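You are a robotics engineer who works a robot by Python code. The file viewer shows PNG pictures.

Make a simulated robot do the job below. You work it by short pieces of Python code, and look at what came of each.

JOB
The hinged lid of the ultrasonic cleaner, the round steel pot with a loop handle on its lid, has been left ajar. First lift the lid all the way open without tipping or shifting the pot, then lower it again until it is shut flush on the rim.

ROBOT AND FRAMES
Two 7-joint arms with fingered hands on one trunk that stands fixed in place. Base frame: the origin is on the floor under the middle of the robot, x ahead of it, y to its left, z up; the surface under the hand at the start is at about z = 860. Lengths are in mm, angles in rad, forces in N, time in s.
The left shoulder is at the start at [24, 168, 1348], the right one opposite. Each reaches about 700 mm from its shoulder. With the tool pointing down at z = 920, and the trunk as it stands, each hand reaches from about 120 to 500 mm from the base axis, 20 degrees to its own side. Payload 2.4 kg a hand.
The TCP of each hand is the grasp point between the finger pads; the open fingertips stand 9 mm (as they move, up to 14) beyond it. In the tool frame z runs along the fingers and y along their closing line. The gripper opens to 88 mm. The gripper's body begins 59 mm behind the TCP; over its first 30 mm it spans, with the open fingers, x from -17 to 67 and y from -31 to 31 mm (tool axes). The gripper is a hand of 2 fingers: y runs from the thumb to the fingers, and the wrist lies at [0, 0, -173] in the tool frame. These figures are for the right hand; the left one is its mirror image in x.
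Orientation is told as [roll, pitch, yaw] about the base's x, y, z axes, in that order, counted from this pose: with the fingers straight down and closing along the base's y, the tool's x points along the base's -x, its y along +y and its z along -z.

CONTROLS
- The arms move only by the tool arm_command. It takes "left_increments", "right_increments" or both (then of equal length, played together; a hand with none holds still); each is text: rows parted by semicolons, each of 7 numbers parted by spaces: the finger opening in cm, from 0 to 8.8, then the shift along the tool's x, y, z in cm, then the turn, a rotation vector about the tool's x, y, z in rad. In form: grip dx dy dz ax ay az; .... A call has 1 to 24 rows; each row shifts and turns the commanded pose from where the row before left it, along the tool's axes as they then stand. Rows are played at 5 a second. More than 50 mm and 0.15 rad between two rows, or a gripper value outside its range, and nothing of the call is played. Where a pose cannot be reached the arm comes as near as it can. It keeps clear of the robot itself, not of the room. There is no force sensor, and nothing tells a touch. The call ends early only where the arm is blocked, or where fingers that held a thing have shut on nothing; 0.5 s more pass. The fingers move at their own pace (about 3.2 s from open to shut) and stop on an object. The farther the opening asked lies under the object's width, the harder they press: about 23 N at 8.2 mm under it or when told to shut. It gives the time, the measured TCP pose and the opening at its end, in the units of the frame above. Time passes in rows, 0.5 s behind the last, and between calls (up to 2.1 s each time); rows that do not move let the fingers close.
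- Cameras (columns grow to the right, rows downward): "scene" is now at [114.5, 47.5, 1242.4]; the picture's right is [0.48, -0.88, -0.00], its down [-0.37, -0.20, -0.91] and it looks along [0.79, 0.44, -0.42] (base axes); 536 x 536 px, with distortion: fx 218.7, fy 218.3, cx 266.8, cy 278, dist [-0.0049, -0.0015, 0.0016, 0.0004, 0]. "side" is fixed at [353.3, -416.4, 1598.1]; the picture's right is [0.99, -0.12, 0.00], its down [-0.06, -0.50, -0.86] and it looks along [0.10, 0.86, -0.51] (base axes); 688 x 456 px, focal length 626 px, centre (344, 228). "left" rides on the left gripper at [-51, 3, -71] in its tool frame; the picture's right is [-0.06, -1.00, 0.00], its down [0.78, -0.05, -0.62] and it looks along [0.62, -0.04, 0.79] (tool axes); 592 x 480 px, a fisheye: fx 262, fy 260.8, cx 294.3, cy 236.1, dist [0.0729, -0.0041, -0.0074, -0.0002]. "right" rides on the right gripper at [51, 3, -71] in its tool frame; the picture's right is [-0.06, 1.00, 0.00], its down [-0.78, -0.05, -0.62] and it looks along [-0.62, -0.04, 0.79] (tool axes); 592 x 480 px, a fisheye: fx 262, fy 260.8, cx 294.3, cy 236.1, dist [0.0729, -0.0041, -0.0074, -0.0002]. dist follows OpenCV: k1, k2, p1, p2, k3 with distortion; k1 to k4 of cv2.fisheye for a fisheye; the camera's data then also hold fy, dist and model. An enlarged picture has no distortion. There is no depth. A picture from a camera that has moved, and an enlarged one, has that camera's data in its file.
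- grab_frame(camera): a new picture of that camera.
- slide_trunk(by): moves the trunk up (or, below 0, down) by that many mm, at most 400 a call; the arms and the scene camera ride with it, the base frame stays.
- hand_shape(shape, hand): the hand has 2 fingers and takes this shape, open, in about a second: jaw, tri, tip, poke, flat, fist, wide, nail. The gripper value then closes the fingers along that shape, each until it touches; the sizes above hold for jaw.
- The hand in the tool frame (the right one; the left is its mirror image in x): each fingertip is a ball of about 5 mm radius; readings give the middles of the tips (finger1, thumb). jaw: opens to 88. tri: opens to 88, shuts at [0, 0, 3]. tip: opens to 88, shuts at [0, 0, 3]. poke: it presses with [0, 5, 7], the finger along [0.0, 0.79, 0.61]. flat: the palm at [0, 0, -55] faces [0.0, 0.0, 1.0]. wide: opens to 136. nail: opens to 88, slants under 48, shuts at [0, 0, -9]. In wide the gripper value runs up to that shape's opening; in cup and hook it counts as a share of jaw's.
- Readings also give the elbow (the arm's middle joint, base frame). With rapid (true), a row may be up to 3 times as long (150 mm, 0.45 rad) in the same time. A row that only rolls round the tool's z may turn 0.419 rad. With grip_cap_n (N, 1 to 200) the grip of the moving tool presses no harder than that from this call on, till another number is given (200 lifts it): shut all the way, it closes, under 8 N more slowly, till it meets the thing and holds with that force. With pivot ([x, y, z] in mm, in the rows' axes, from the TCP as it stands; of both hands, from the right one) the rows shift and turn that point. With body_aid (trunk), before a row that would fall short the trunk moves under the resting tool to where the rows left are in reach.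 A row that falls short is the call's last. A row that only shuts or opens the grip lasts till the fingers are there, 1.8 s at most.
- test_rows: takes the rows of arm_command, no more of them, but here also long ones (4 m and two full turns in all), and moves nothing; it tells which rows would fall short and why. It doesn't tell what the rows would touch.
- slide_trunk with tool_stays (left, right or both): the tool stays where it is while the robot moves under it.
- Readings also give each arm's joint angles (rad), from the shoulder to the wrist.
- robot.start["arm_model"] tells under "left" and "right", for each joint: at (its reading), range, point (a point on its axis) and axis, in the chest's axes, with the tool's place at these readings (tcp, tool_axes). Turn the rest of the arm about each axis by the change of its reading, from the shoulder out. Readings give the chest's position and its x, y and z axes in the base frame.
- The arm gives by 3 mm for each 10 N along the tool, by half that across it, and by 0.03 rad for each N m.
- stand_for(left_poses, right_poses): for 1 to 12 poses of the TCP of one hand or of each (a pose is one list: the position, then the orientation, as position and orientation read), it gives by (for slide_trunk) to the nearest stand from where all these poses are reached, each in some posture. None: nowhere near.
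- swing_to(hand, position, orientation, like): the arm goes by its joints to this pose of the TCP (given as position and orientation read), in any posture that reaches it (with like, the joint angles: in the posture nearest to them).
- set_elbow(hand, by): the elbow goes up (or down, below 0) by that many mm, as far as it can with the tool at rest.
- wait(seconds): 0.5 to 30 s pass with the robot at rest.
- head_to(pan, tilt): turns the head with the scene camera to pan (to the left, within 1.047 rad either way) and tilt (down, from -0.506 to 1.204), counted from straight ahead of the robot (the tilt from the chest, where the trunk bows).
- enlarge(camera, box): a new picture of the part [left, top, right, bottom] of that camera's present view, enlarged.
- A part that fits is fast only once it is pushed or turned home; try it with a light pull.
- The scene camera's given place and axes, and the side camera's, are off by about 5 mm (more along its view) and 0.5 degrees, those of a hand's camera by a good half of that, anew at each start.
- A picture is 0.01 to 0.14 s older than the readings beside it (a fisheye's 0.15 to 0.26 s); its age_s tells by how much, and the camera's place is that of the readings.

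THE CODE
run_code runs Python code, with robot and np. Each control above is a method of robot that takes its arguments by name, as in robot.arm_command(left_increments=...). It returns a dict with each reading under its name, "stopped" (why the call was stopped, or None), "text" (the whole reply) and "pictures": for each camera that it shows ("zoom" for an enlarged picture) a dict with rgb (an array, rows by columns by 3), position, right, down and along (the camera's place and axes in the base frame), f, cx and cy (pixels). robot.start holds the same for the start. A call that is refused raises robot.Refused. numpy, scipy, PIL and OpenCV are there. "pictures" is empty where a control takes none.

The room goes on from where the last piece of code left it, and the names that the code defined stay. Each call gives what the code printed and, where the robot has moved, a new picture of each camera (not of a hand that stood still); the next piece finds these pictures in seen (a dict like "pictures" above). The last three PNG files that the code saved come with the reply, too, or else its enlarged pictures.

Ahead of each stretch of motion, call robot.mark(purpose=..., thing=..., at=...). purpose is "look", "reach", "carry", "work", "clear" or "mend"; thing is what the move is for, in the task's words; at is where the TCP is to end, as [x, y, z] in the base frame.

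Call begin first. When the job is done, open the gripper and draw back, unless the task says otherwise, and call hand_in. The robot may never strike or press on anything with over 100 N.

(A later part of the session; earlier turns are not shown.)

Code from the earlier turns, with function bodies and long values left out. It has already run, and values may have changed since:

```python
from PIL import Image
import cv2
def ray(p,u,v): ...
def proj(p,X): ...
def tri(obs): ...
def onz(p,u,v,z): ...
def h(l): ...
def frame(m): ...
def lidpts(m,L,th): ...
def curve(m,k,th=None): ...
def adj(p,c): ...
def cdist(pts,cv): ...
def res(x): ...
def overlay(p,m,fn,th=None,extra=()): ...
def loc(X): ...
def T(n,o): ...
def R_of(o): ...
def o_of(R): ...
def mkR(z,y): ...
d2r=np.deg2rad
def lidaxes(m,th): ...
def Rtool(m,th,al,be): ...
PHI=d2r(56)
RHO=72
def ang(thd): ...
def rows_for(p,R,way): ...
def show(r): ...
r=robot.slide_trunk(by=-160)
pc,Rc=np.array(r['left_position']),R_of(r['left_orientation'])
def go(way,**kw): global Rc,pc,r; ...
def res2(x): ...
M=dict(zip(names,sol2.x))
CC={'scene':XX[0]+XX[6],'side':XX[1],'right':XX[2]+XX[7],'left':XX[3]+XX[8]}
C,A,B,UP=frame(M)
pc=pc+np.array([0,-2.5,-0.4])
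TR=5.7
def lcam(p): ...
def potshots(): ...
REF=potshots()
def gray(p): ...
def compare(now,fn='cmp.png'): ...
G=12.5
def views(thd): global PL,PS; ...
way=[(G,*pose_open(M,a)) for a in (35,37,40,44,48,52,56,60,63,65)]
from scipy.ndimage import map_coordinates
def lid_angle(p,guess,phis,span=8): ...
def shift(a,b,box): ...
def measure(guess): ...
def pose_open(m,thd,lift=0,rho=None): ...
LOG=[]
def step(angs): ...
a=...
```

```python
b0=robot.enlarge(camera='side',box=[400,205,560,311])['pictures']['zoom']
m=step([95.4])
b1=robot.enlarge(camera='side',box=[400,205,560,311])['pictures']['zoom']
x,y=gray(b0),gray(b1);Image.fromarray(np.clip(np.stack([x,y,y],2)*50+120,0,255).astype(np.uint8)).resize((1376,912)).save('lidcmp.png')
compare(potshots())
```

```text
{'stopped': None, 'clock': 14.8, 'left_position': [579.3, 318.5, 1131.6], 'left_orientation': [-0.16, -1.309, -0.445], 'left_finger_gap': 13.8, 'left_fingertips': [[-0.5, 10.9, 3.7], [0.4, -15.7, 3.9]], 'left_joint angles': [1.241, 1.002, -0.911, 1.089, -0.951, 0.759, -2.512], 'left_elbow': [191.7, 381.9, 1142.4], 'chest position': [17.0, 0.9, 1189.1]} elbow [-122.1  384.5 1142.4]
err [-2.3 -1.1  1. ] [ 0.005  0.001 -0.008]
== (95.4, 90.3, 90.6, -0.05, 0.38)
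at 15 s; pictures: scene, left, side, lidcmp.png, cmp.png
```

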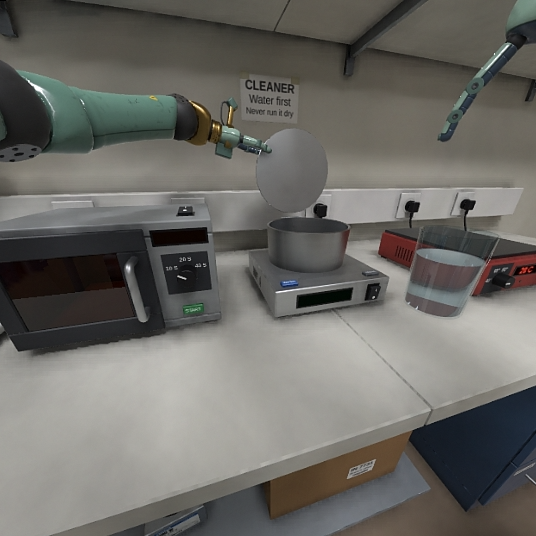

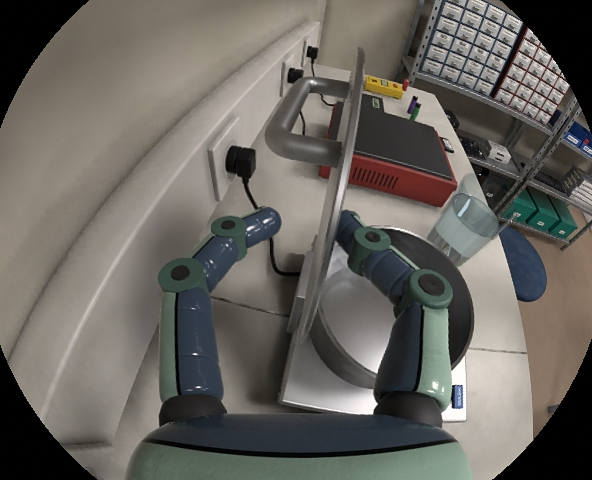

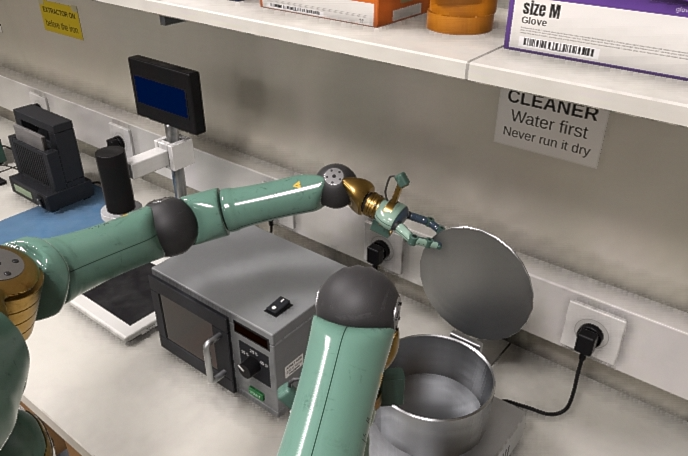

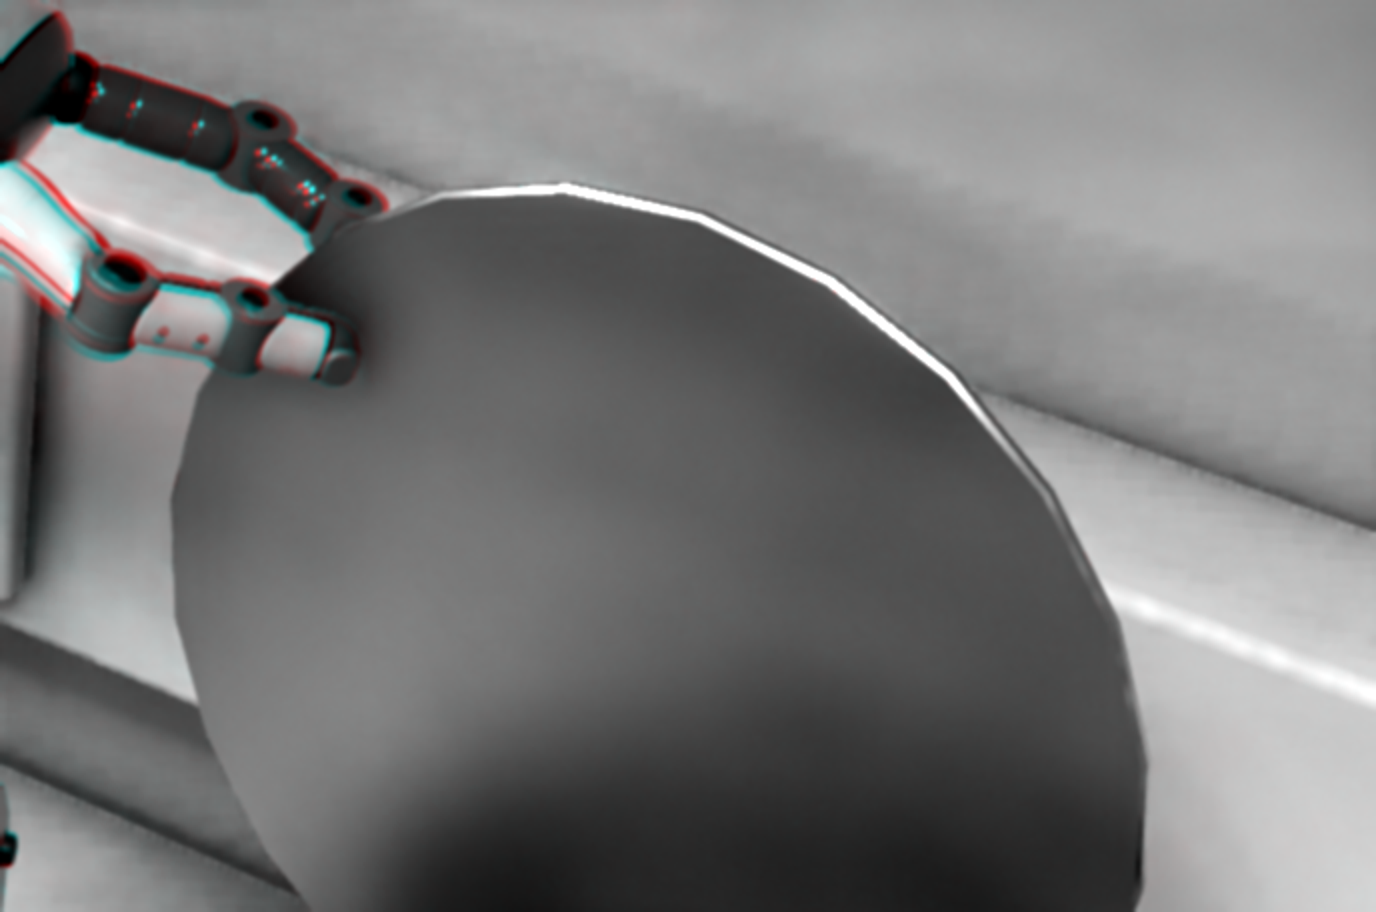

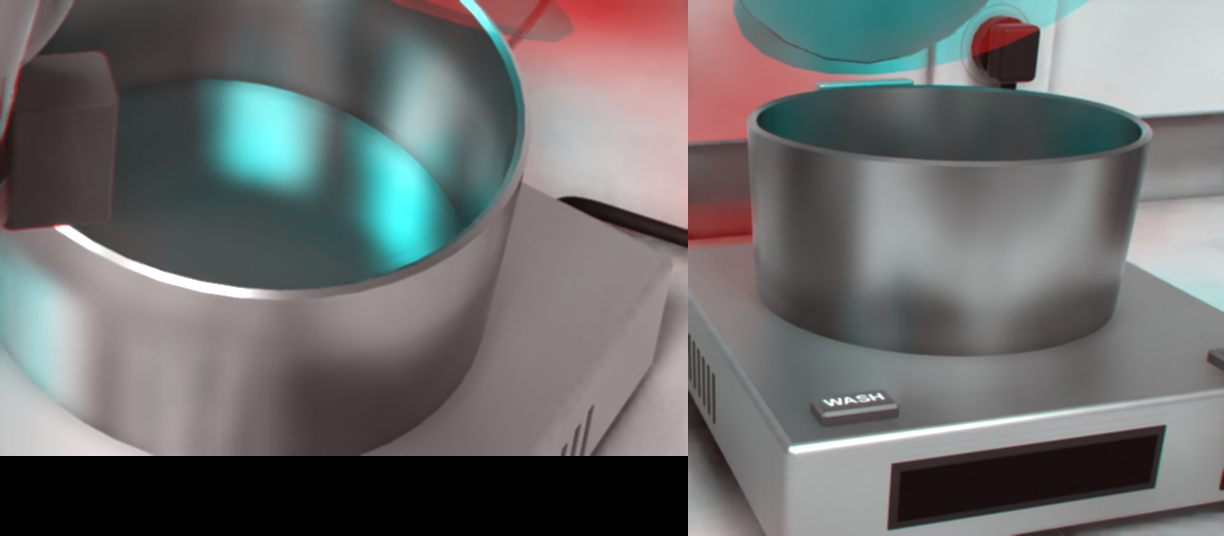

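```python
def pose_close(thd,dz=0):
    th=d2r(thd)
    al=d2r(np.interp(thd,[0,35,90],[46,52,74]));be=d2r(np.interp(thd,[0,5,20,40,60,90],[47,45,31,15,3,-9]))
    gap=float(np.interp(thd,[8,20],[26,G]))
    R=Rtool(M,th,al,be)
    tip=lidpts(M,[-RHO*np.cos(PHI),RHO*np.sin(PHI),M['tl']+TR+dz],th)[0]
    return gap,tip-R@np.array([0,gap/2+5.2,3.3]),R
for t in (90,60,40,20,16,12,8,5,2,0):
    g,p,R=pose_close(t);tb=loc(p+R@[0,-g/2-5.5,3]);rho=np.hypot(*tb[:2]);dz=tb[2]-M['zr']
    print(t,round(g,1),loc(p),'wrist',loc(p-173*R[:,2]),'cam',loc(p+R@[-60,0,-72]),'thumb-pot',round(np.hypot(max(rho-M['R'],0),max(dz,0))-TR,1))
print(robot.test_rows(left_increments=rows_for(pc,Rc,[pose_close(t) for t in range(90,-1,-5)]))['text'])
robot.mark(purpose='work',thing='lid of the ultrasonic cleaner',at=[float(v) for v in pose_close(0)[1].round()])
m=step([92,89])
if min(m[:2])>88 and abs(m[2])<1:
    go([pose_close(t) for t in (90,88,85,81,77,73,69,65,61,57,53,49,45,41,37,33,29,25,22,20)])
    print(measure(20));views(20)
```

```text
90 12.5 [  87.8   61.1 1130.6] wrist [  60.8  225.4 1177.7] cam [  76.6  112.9 1207.9] thumb-pot 131.9
60 12.5 [  20.9   63.1 1110.7] wrist [ -11.8  215.7 1185.4] cam [ -19.2   98.4 1187.7] thumb-pot 105.9
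40 12.5 [ -14.8   64.7 1080.5] wrist [ -61.2  199.9 1177.9] cam [ -71.3   85.7 1152.3] thumb-pot 73.4
20 12.5 [ -38.5   66.3 1040.7] wrist [ -98.6  179.  1157.4] cam [-106.3   74.2 1104.8] thumb-pot 32.6
16 17.0 [ -42.9   67.6 1030.4] wrist [-105.8  174.5 1151. ] cam [-112.4   72.5 1093. ] thumb-pot 21.1
12 21.5 [ -46.6   69.  1020. ] wrist [-112.8  169.7 1144.1] cam [-117.8   70.8 1080.9] thumb-pot 11.6
8 26.0 [ -49.6   70.5 1009.5] wrist [-119.4  164.8 1136.7] cam [-122.4   69.1 1068.6] thumb-pot 8.9
5 26.0 [ -50.6   70.8 1002.7] wrist [-123.2  160.  1131.9] cam [-124.4   66.9 1060.3] thumb-pot 9.7
2 26.0 [-51.   70.8 995.4] wrist [-129.2  157.5 1123.1] cam [-126.9   65.5 1050.1] thumb-pot 9.8
0 26.0 [-51.1  70.9 990.6] wrist [-133.   155.8 1117.1] cam [-128.3   64.5 1043.2] thumb-pot 9.7
every row is in reach
left fingertips at the last pose, as now bent (base frame): [[473.0, 211.0, 996.0], [454.0, 211.0, 977.0]]
{'stopped': None, 'clock': 15.7, 'left_position': [571.0, 309.3, 1132.0], 'left_orientation': [0.225, -1.283, -0.855], 'left_finger_gap': 10.1, 'left_fingertips': [[-0.5, 10.9, 3.7], [0.0, -5.1, 0.4]], 'left_joint angles': [1.225, 1.042, -0.918, 1.183, -0.991, 0.738, -2.548], 'left_elbow': [185.2, 390.6, 1142.1], 'chest position': [17.9, 1.6, 1188.2]} elbow [-120.6  395.3 1142.1]
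err [-0.4  0.7  0.4] [ 0.003 -0.001 -0.   ]
== (89, 90.5, 90.6, -0.05, -0.56)
{'stopped': None, 'clock': 20.1, 'left_position': [475.0, 215.9, 1041.6], 'left_orientation': [0.799, -0.26, -1.62], 'left_finger_gap': 11.3, 'left_fingertips': [[0.0, 12.6, 4.1], [0.6, -12.1, 2.5]], 'left_joint angles': [1.285, 1.199, -1.267, 2.011, -2.161, 0.892, -2.129], 'left_elbow': [150.5, 408.7, 1154.1], 'chest position': [17.7, 1.5, 1188.2]} elbow [-132.3  432.6 1154.1]
err [-0.8 -0.   0.9] [ 0.003 -0.002 -0.002]
(17.1, 20.9, 0.04, -0.47)
at 20 s; pictures: scene, left, side, left_o.png, scene_o.png, cmp.png
```

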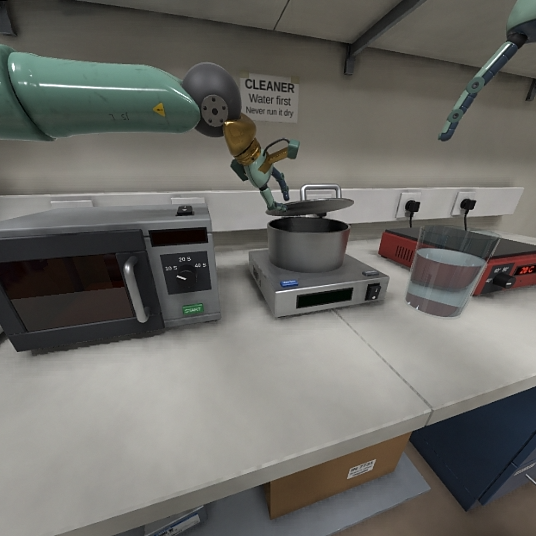

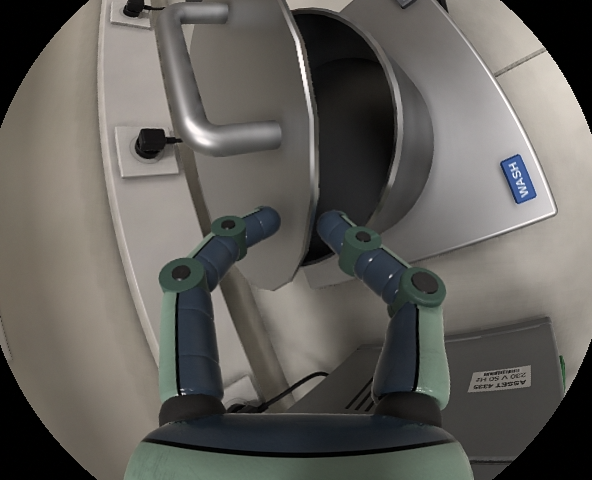

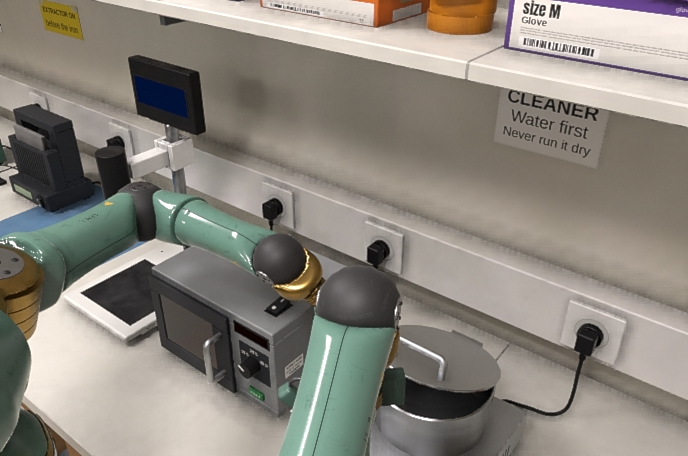

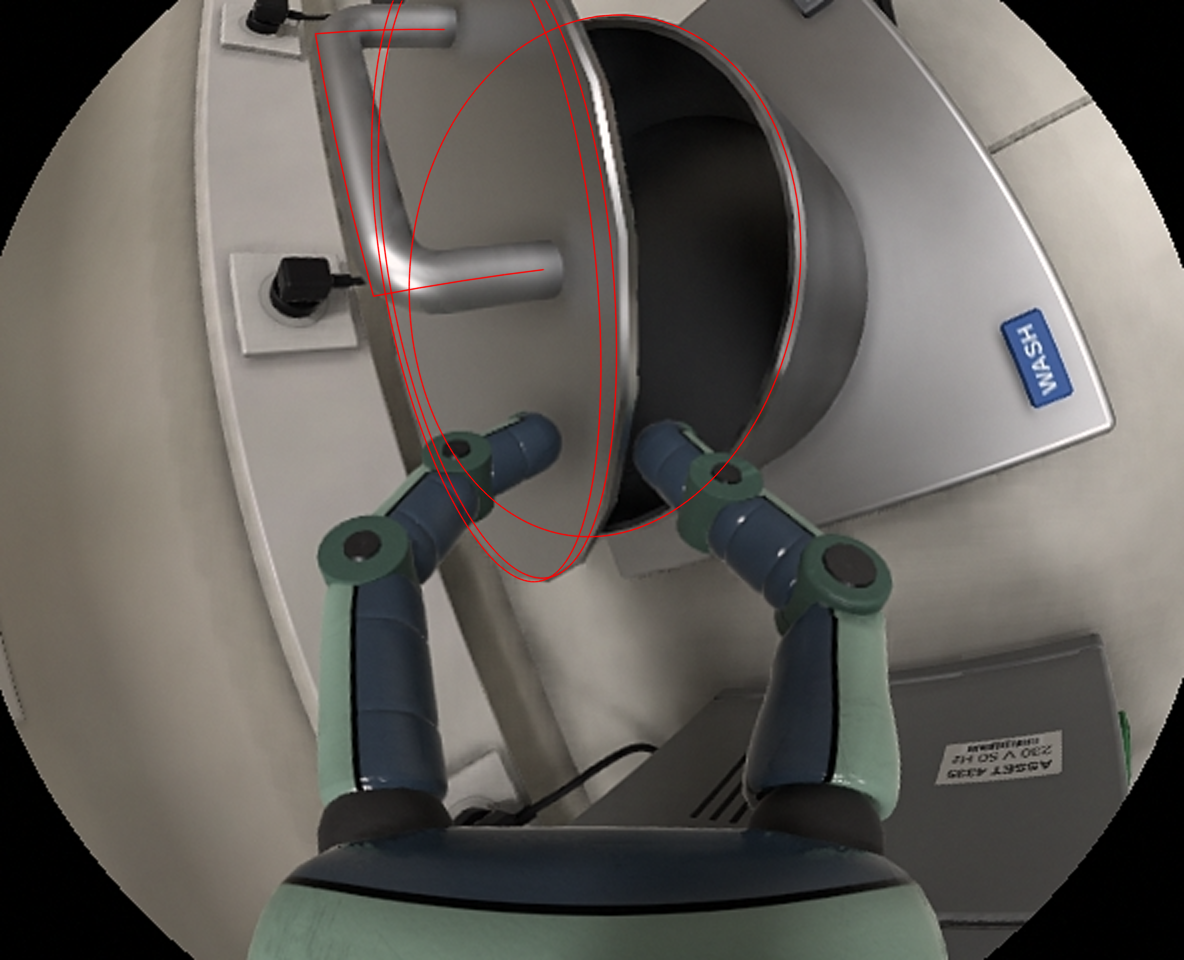

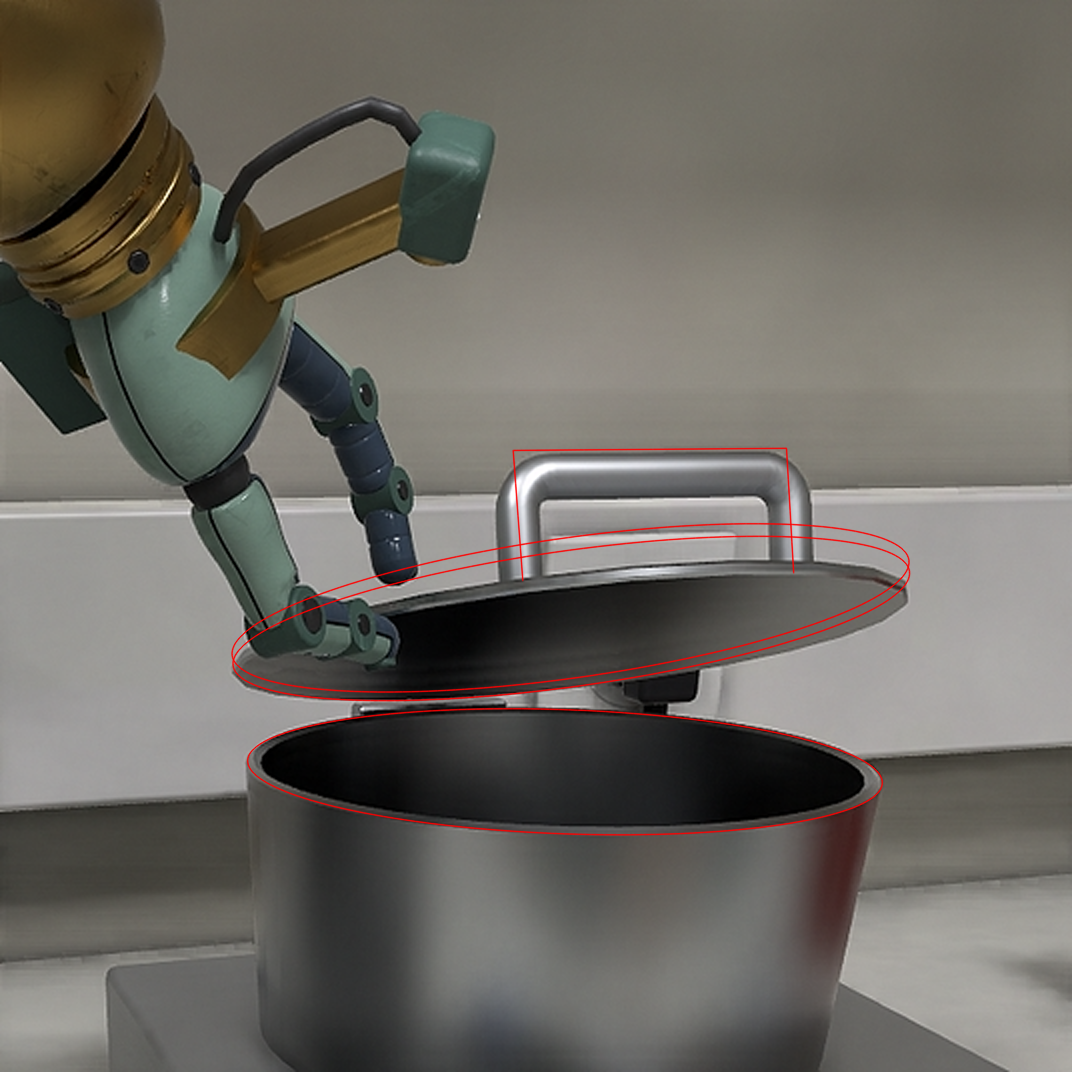

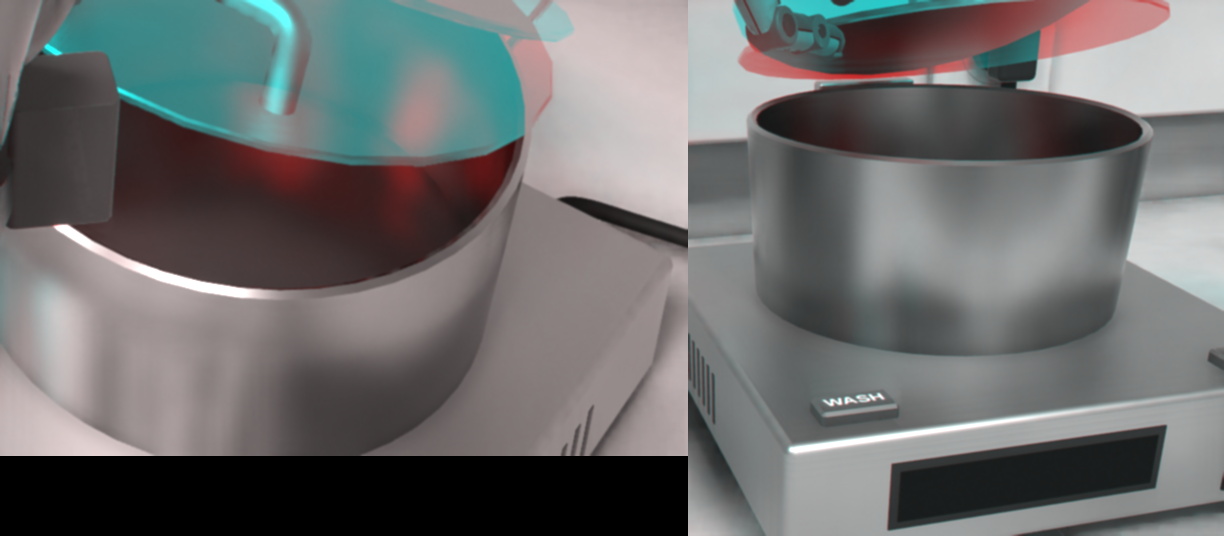

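```python
TH=np.array([0,-11.8,2.8]);FI=np.array([0,11.8,3.8])
tb=loc(pc+Rc@TH);az0=np.arctan2(tb[1],-tb[0]);print('thumb now',np.hypot(*tb[:2]),tb[2]-M['zr'],np.rad2deg(az0))
def by_thumb(rho,z,thd):
    R=pose_close(thd)[2];az=np.interp(thd,[0,20],[d2r(55),az0])
    tip=C+rho*(-np.cos(az)*A+np.sin(az)*B)+z*UP
    return G,tip-R@TH,R
way=[by_thumb(*v) for v in [(82.5,34,18),(84,28,15),(85.5,22,12),(87,16.5,9),(88.5,12,6),(90,8.5,4),(91.2,5.5,2.5),(92.2,2.5,1.5),(93,-.5,.7),(93.6,-3.5,0),(94,-6.5,0),(94,-8.5,0),(94,-10,0)]]
for g,p,R in way:
    f=loc(p+R@FI);print(round(np.hypot(*f[:2]),1),round(f[2]-M['zr'],1),end=' | ')
print()
robot.mark(purpose='work',thing='lid of the ultrasonic cleaner',at=[float(v) for v in way[-1][1].round()])
go(way)
p=robot.enlarge(camera='scene',box=[258,180,358,280])['pictures']['zoom'];SHUT=p
Image.fromarray(p['rgb']).resize((1072,1072),Image.LANCZOS).save('shut.png');overlay(adj(p,CC['scene']),M,'scene_o.png',0)
compare(potshots())
```

```text
thumb now 82.2976305855764 38.363432070010276 57.10163367077566
66.3 49.6 | 67.3 43.5 | 68.5 37.4 | 69.6 31.7 | 70.7 27.0 | 72.2 23.5 | 73.4 20.7 | 74.5 17.8 | 75.3 14.8 | 75.9 11.9 | 76.4 8.9 | 76.4 6.9 | 76.4 5.4 | 
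{'stopped': None, 'clock': 23.2, 'left_position': [462.4, 213.8, 993.1], 'left_orientation': [0.749, 0.004, -1.585], 'left_finger_gap': 13.5, 'left_fingertips': [[-0.1, 12.5, 3.8], [0.6, -12.1, 2.5]], 'left_joint angles': [1.241, 1.107, -1.358, 2.054, -2.436, 1.115, -2.056], 'left_elbow': [170.3, 398.1, 1138.0], 'chest position': [17.4, 1.4, 1188.2]} elbow [-125.8  411.1 1138. ]
err [-1.6  1.3  0.8] [0.004 0.001 0.004]
at 23 s; pictures: scene, left, side, shut.png, scene_o.png, cmp.png
```

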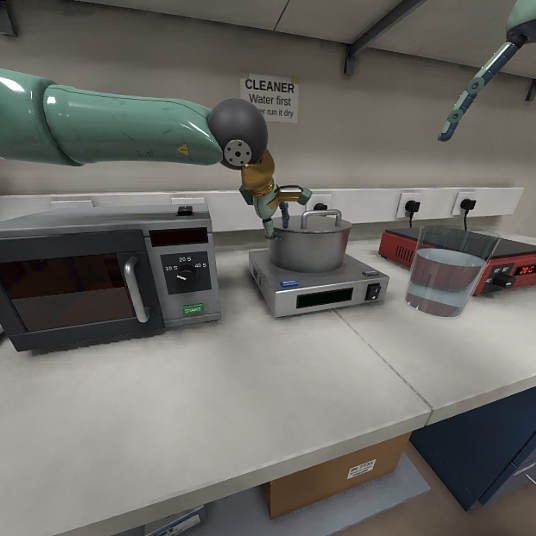

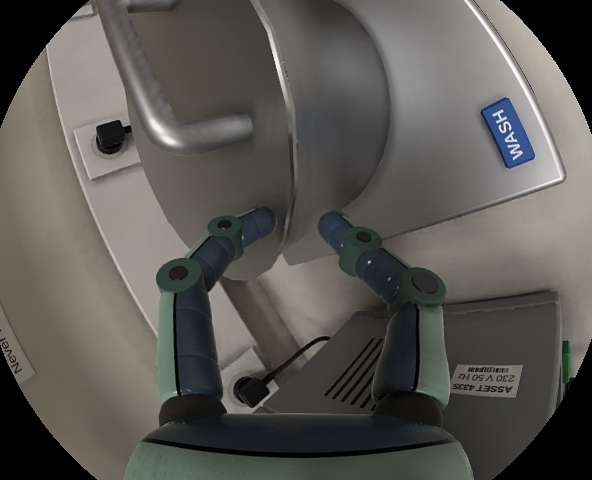

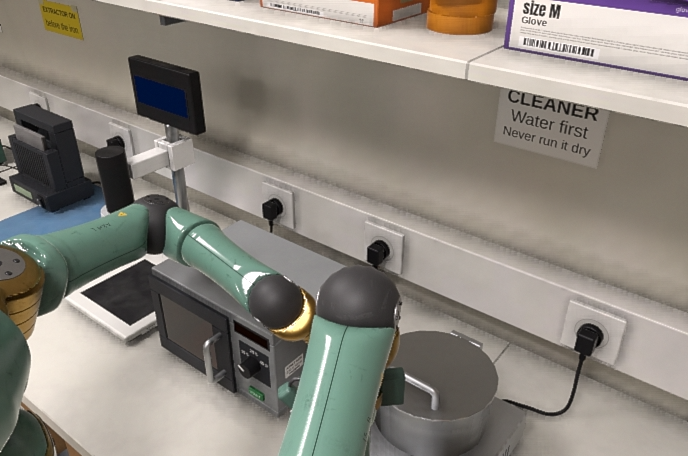

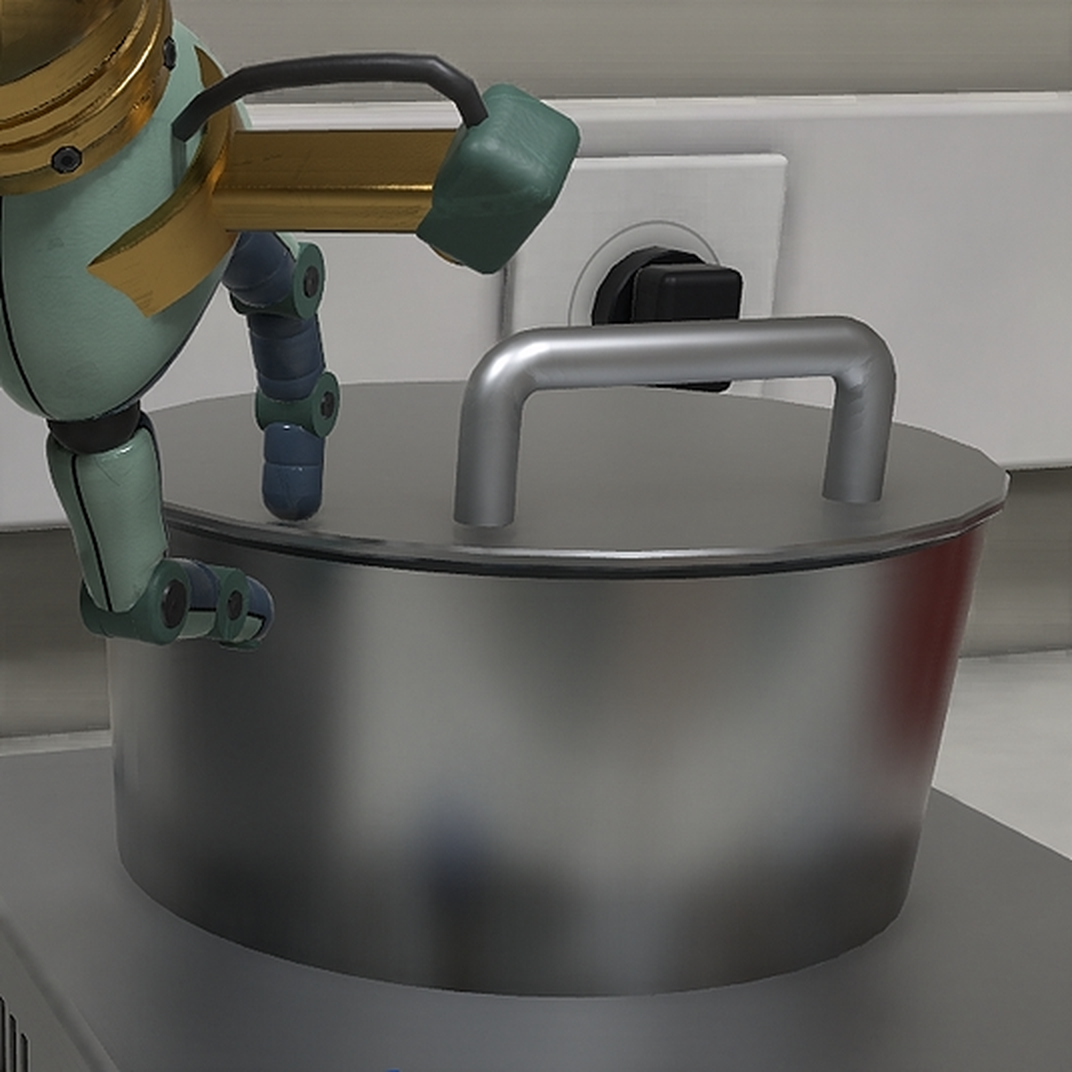

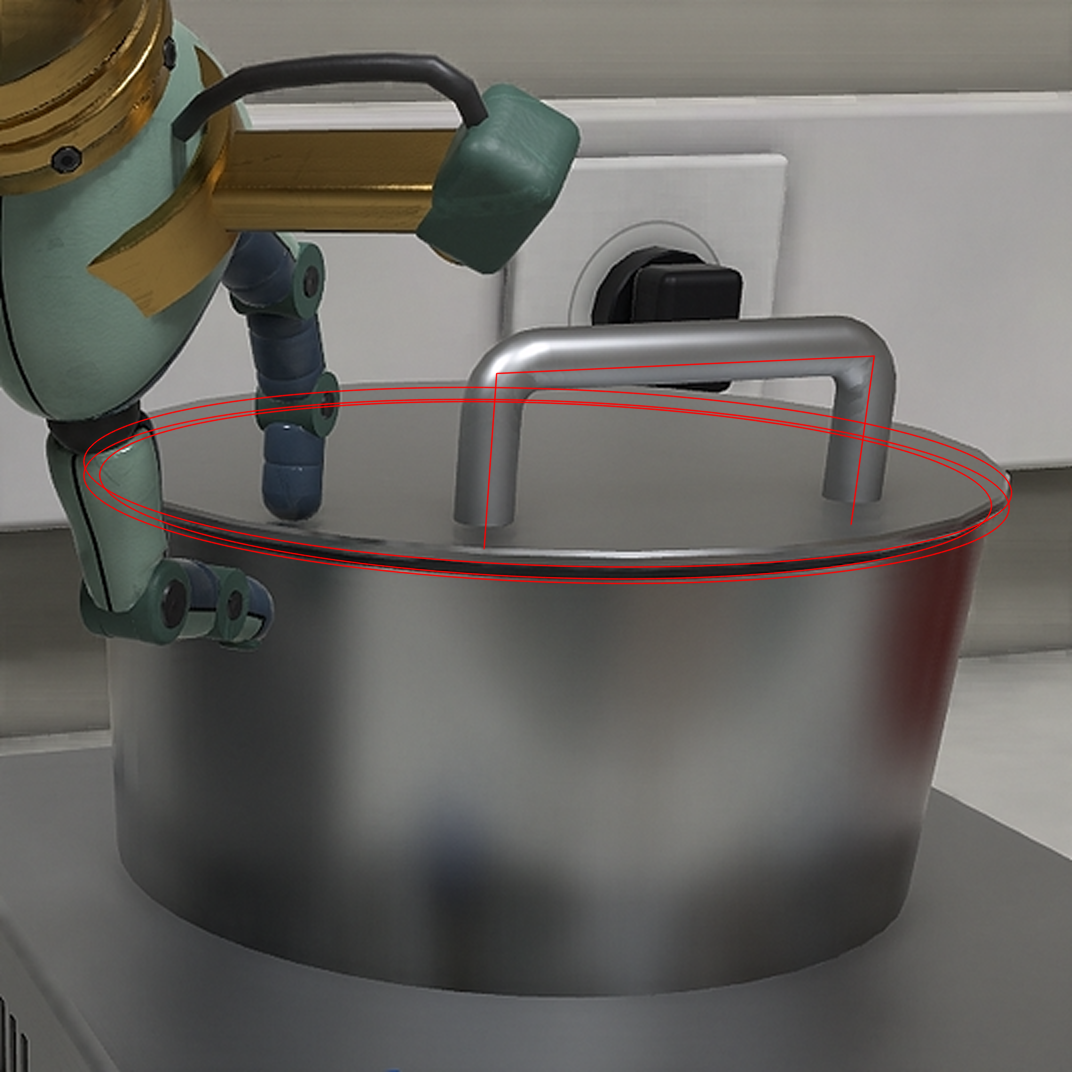

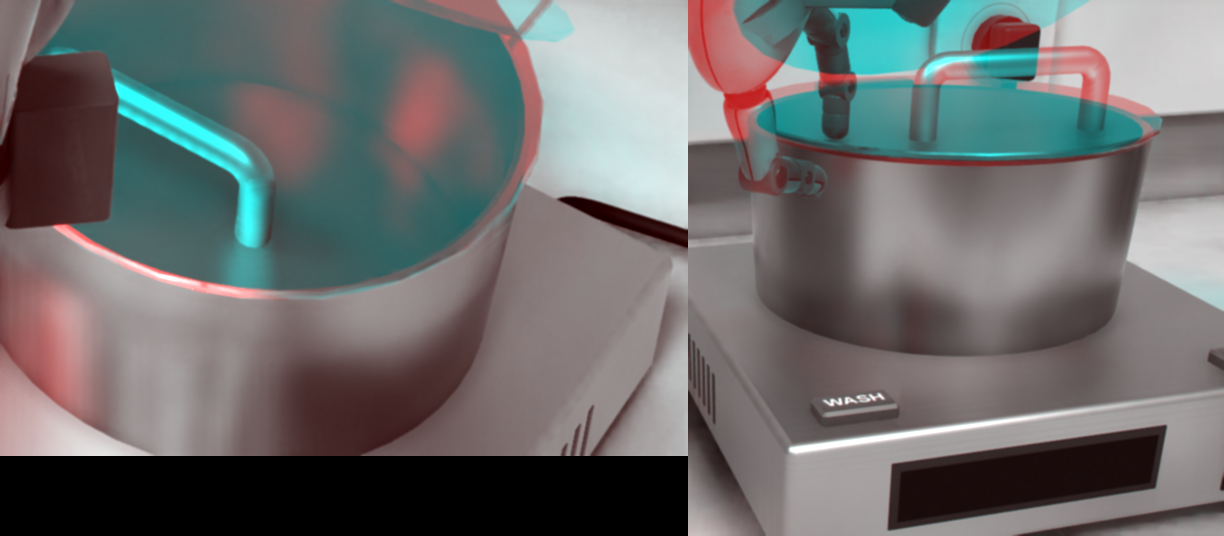

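```python
go([(G,pc-2.2*UP,Rc)])
p=robot.enlarge(camera='scene',box=[258,180,358,280])['pictures']['zoom']
print('handle',shift(SHUT,p,(300,150,400,200)),'lid edge',shift(SHUT,p,(250,268,400,295)),'pot foot',shift(SHUT,p,(220,480,350,508)))
SHUT2=p
Image.fromarray(p['rgb']).resize((1072,1072),Image.LANCZOS).save('shut.png')
Image.fromarray(robot.enlarge(camera='left',box=[200,100,380,270])['pictures']['zoom']['rgb']).save('l.png')
Image.fromarray(robot.enlarge(camera='right',box=[450,170,560,280])['pictures']['zoom']['rgb']).save('r.png')
```

```text
{'stopped': None, 'clock': 23.8, 'left_position': [462.5, 212.7, 993.9], 'left_orientation': [0.755, 0.003, -1.585], 'left_finger_gap': 14.4, 'left_fingertips': [[-0.1, 14.3, 3.2], [0.6, -12.1, 2.5]], 'left_joint angles': [1.237, 1.105, -1.358, 2.053, -2.443, 1.112, -2.053], 'left_elbow': [172.9, 397.2, 1138.5], 'chest position': [17.4, 1.1, 1188.7]} elbow [-124.6  408.6 1138.5]
err [-1.5  0.2  3.8] [ 0.003 -0.005  0.004]
handle 1.11 lid edge 0.87 pot foot 0.4
at 24 s; pictures: scene, side, shut.png, l.png, r.png
```

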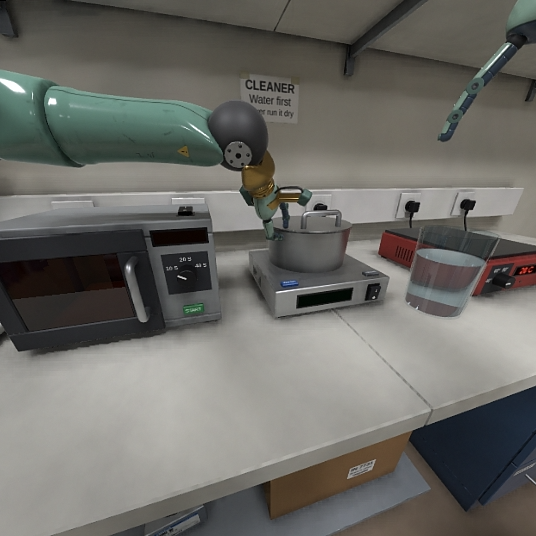

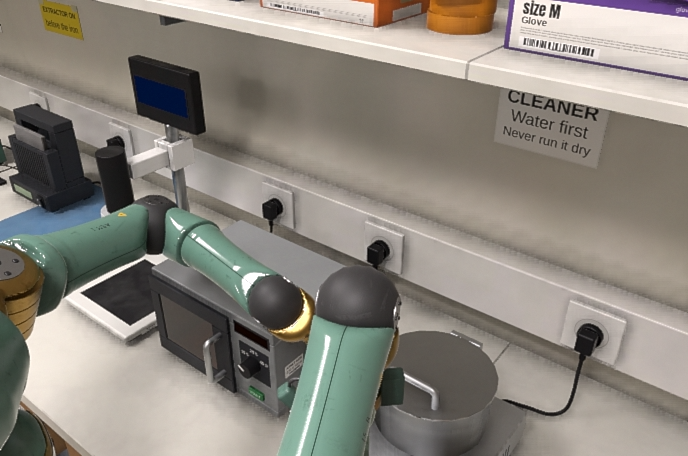

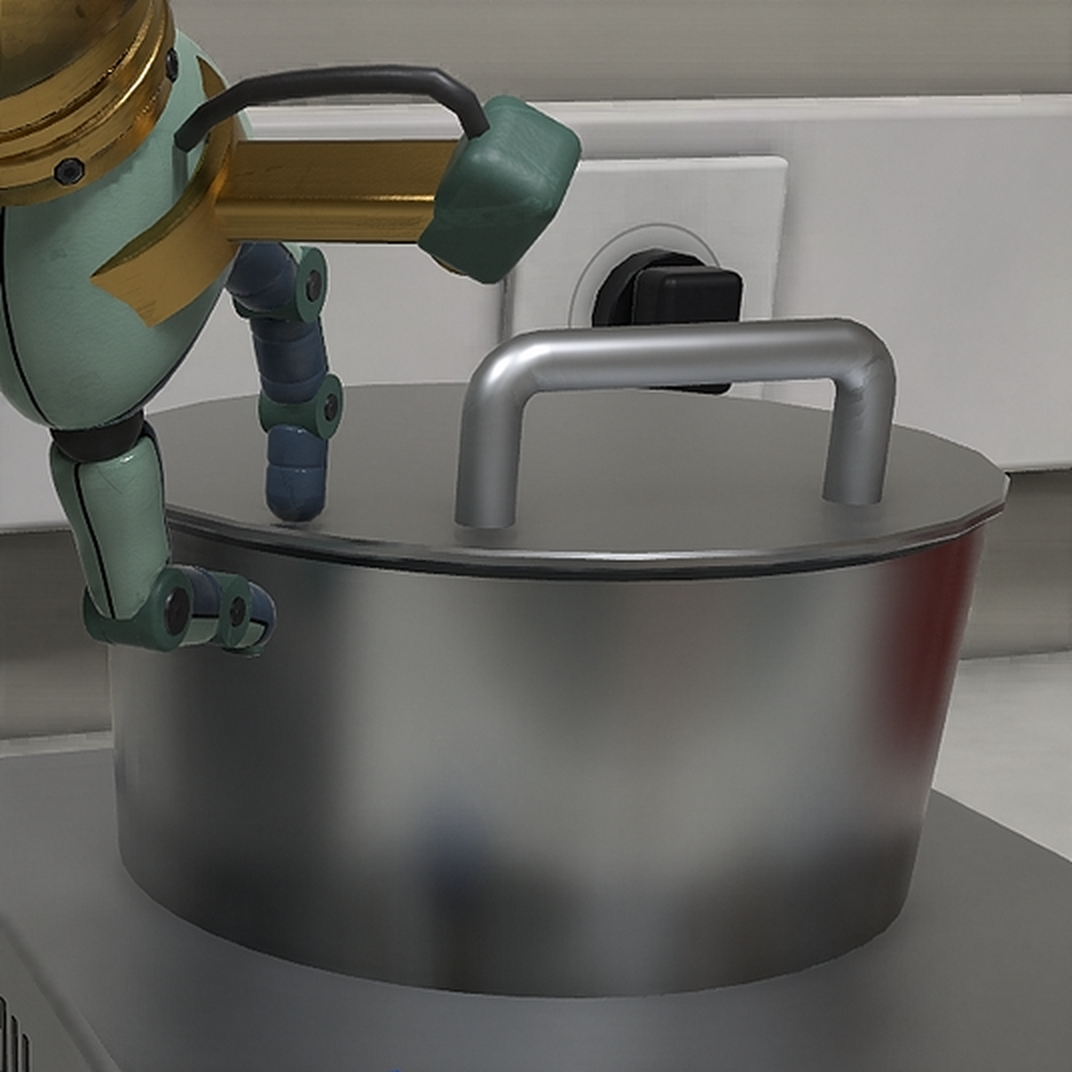

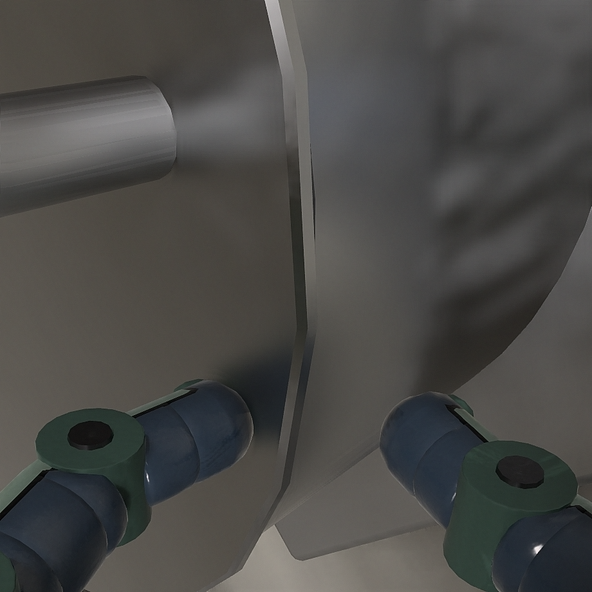

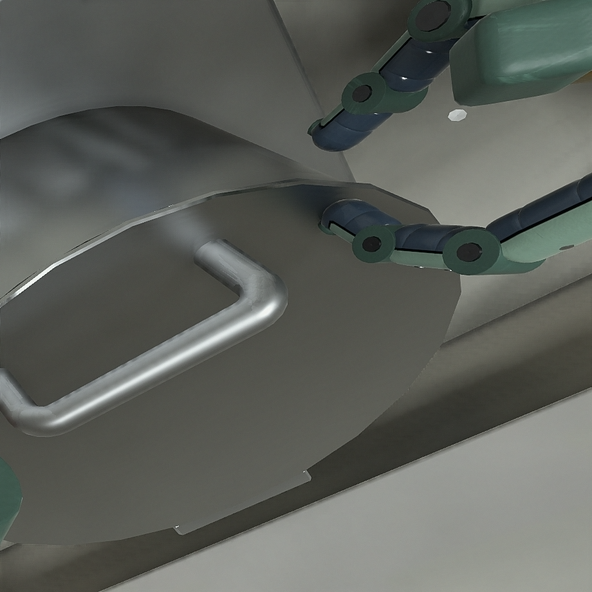

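```python
o=-np.cos(d2r(52))*A+np.sin(d2r(52))*B
way=[(g,pc+o*u+UP*w,Rc) for g,u,w in [(G,2,5),(18,9,11),(28,16,20),(38,22,32),(48,27,45),(58,31,58),(68,34,71),(78,36,83),(88,38,93),(88,39,100),(88,40,103)]]
print(robot.test_rows(left_increments=rows_for(pc,Rc,way))['text'])
robot.mark(purpose='clear',thing='lid of the ultrasonic cleaner',at=[float(v) for v in way[-1][1].round()])
go(way)
p=robot.enlarge(camera='scene',box=[258,180,358,280])['pictures']['zoom']
print('handle',shift(SHUT2,p,(300,150,400,200)),'lid edge',shift(SHUT2,p,(250,268,400,295)),'pot foot',shift(SHUT2,p,(220,480,350,508)))
Image.fromarray(p['rgb']).resize((1072,1072),Image.LANCZOS).save('shut.png')
compare(potshots())
```

```text
every row is in reach
left fingertips at the last pose, as now bent (base frame): [[436.0, 218.0, 1101.0], [417.0, 218.0, 1083.0]]
{'stopped': None, 'clock': 26.3, 'left_position': [423.0, 217.0, 1093.4], 'left_orientation': [0.747, 0.004, -1.585], 'left_finger_gap': 86.8, 'left_fingertips': [[0.3, 49.4, 3.1], [0.8, -49.2, 3.0]], 'left_joint angles': [1.435, 1.22, -1.206, 2.253, -2.143, 1.351, -2.119], 'left_elbow': [152.5, 410.9, 1175.5], 'chest position': [18.7, 1.5, 1187.6]} elbow [-129.4  432.7 1175.5]
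err [-1.3 -0.4  0.3] [0.004 0.003 0.004]
handle -1.58 lid edge -1.22 pot foot -0.6
at 26 s; pictures: scene, left, side, shut.png, cmp.png
```

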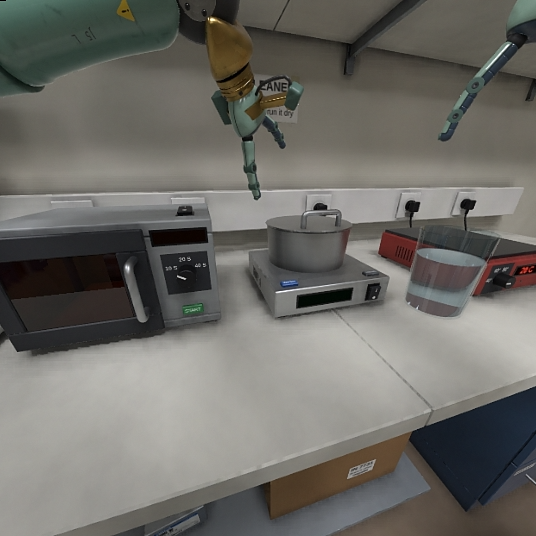

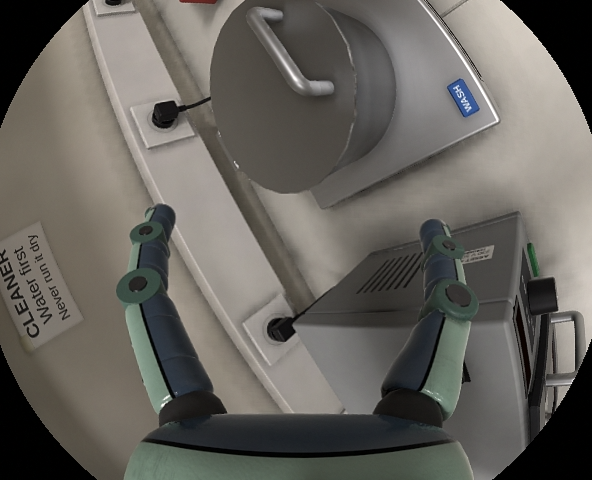

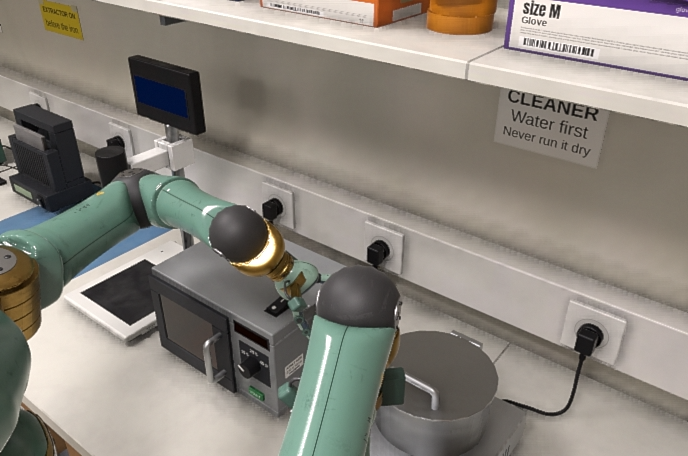

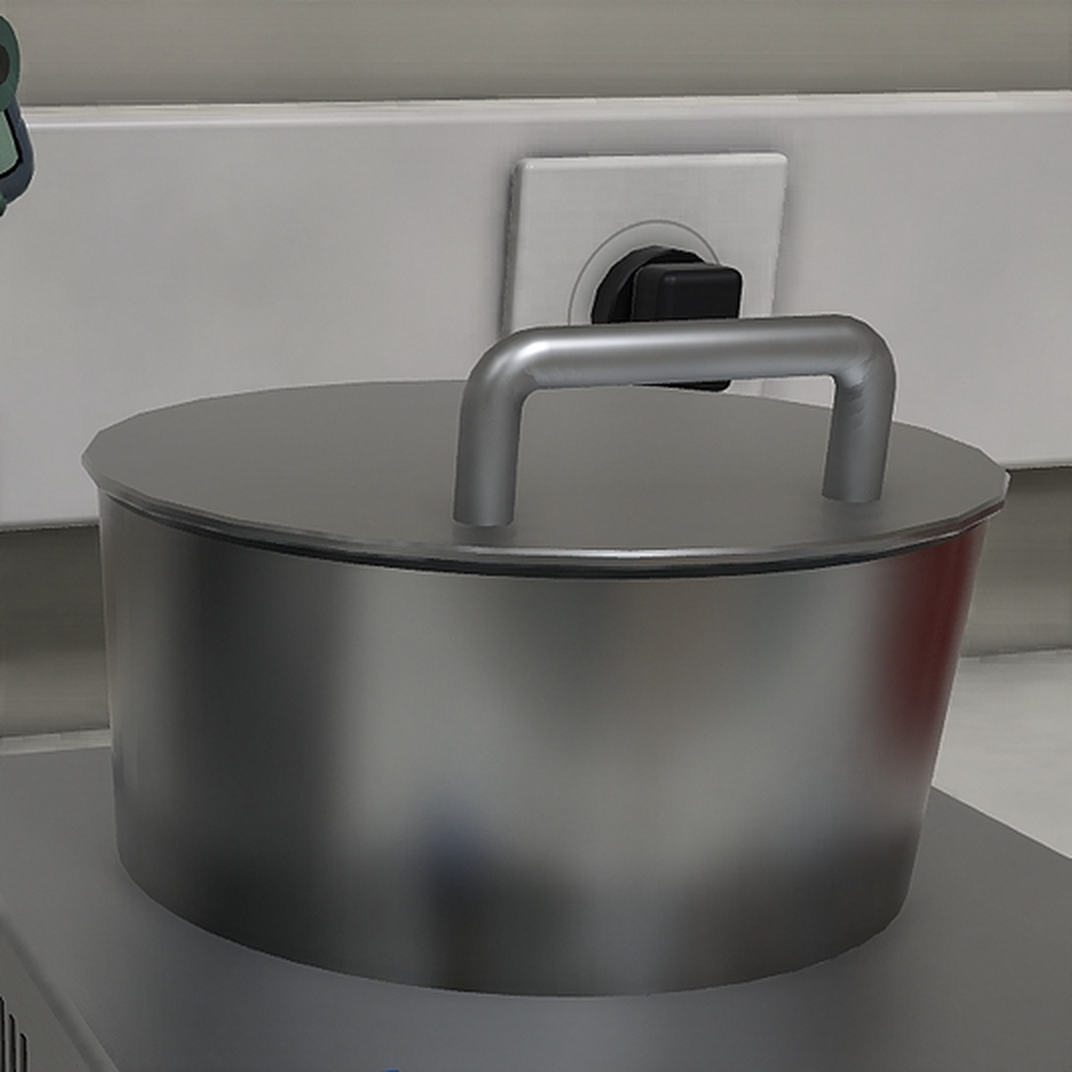

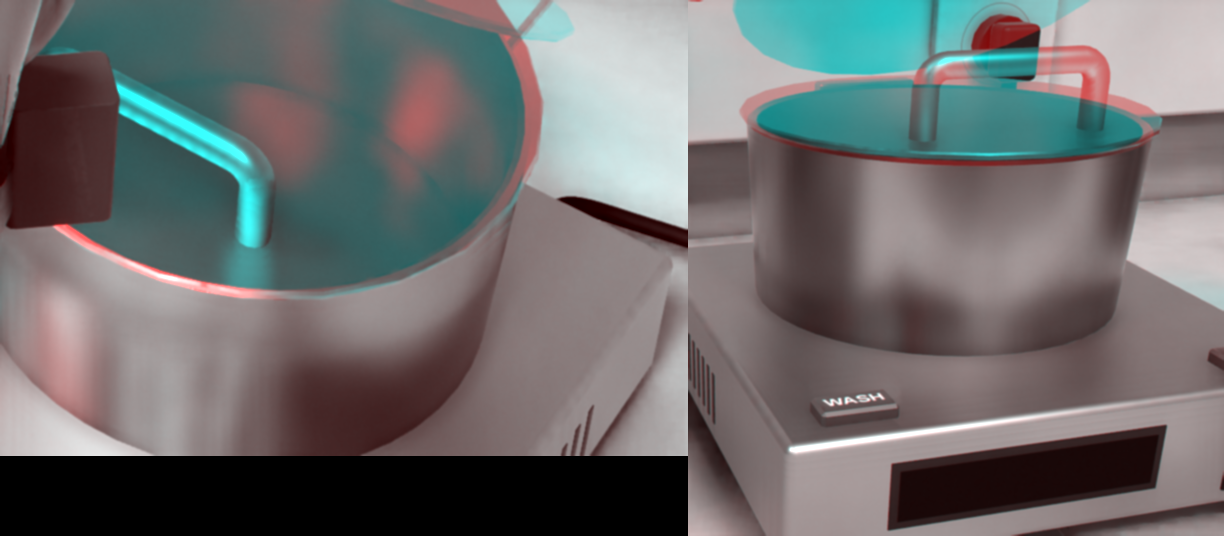

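Request:
hand_in()

```text
Handed in.
```

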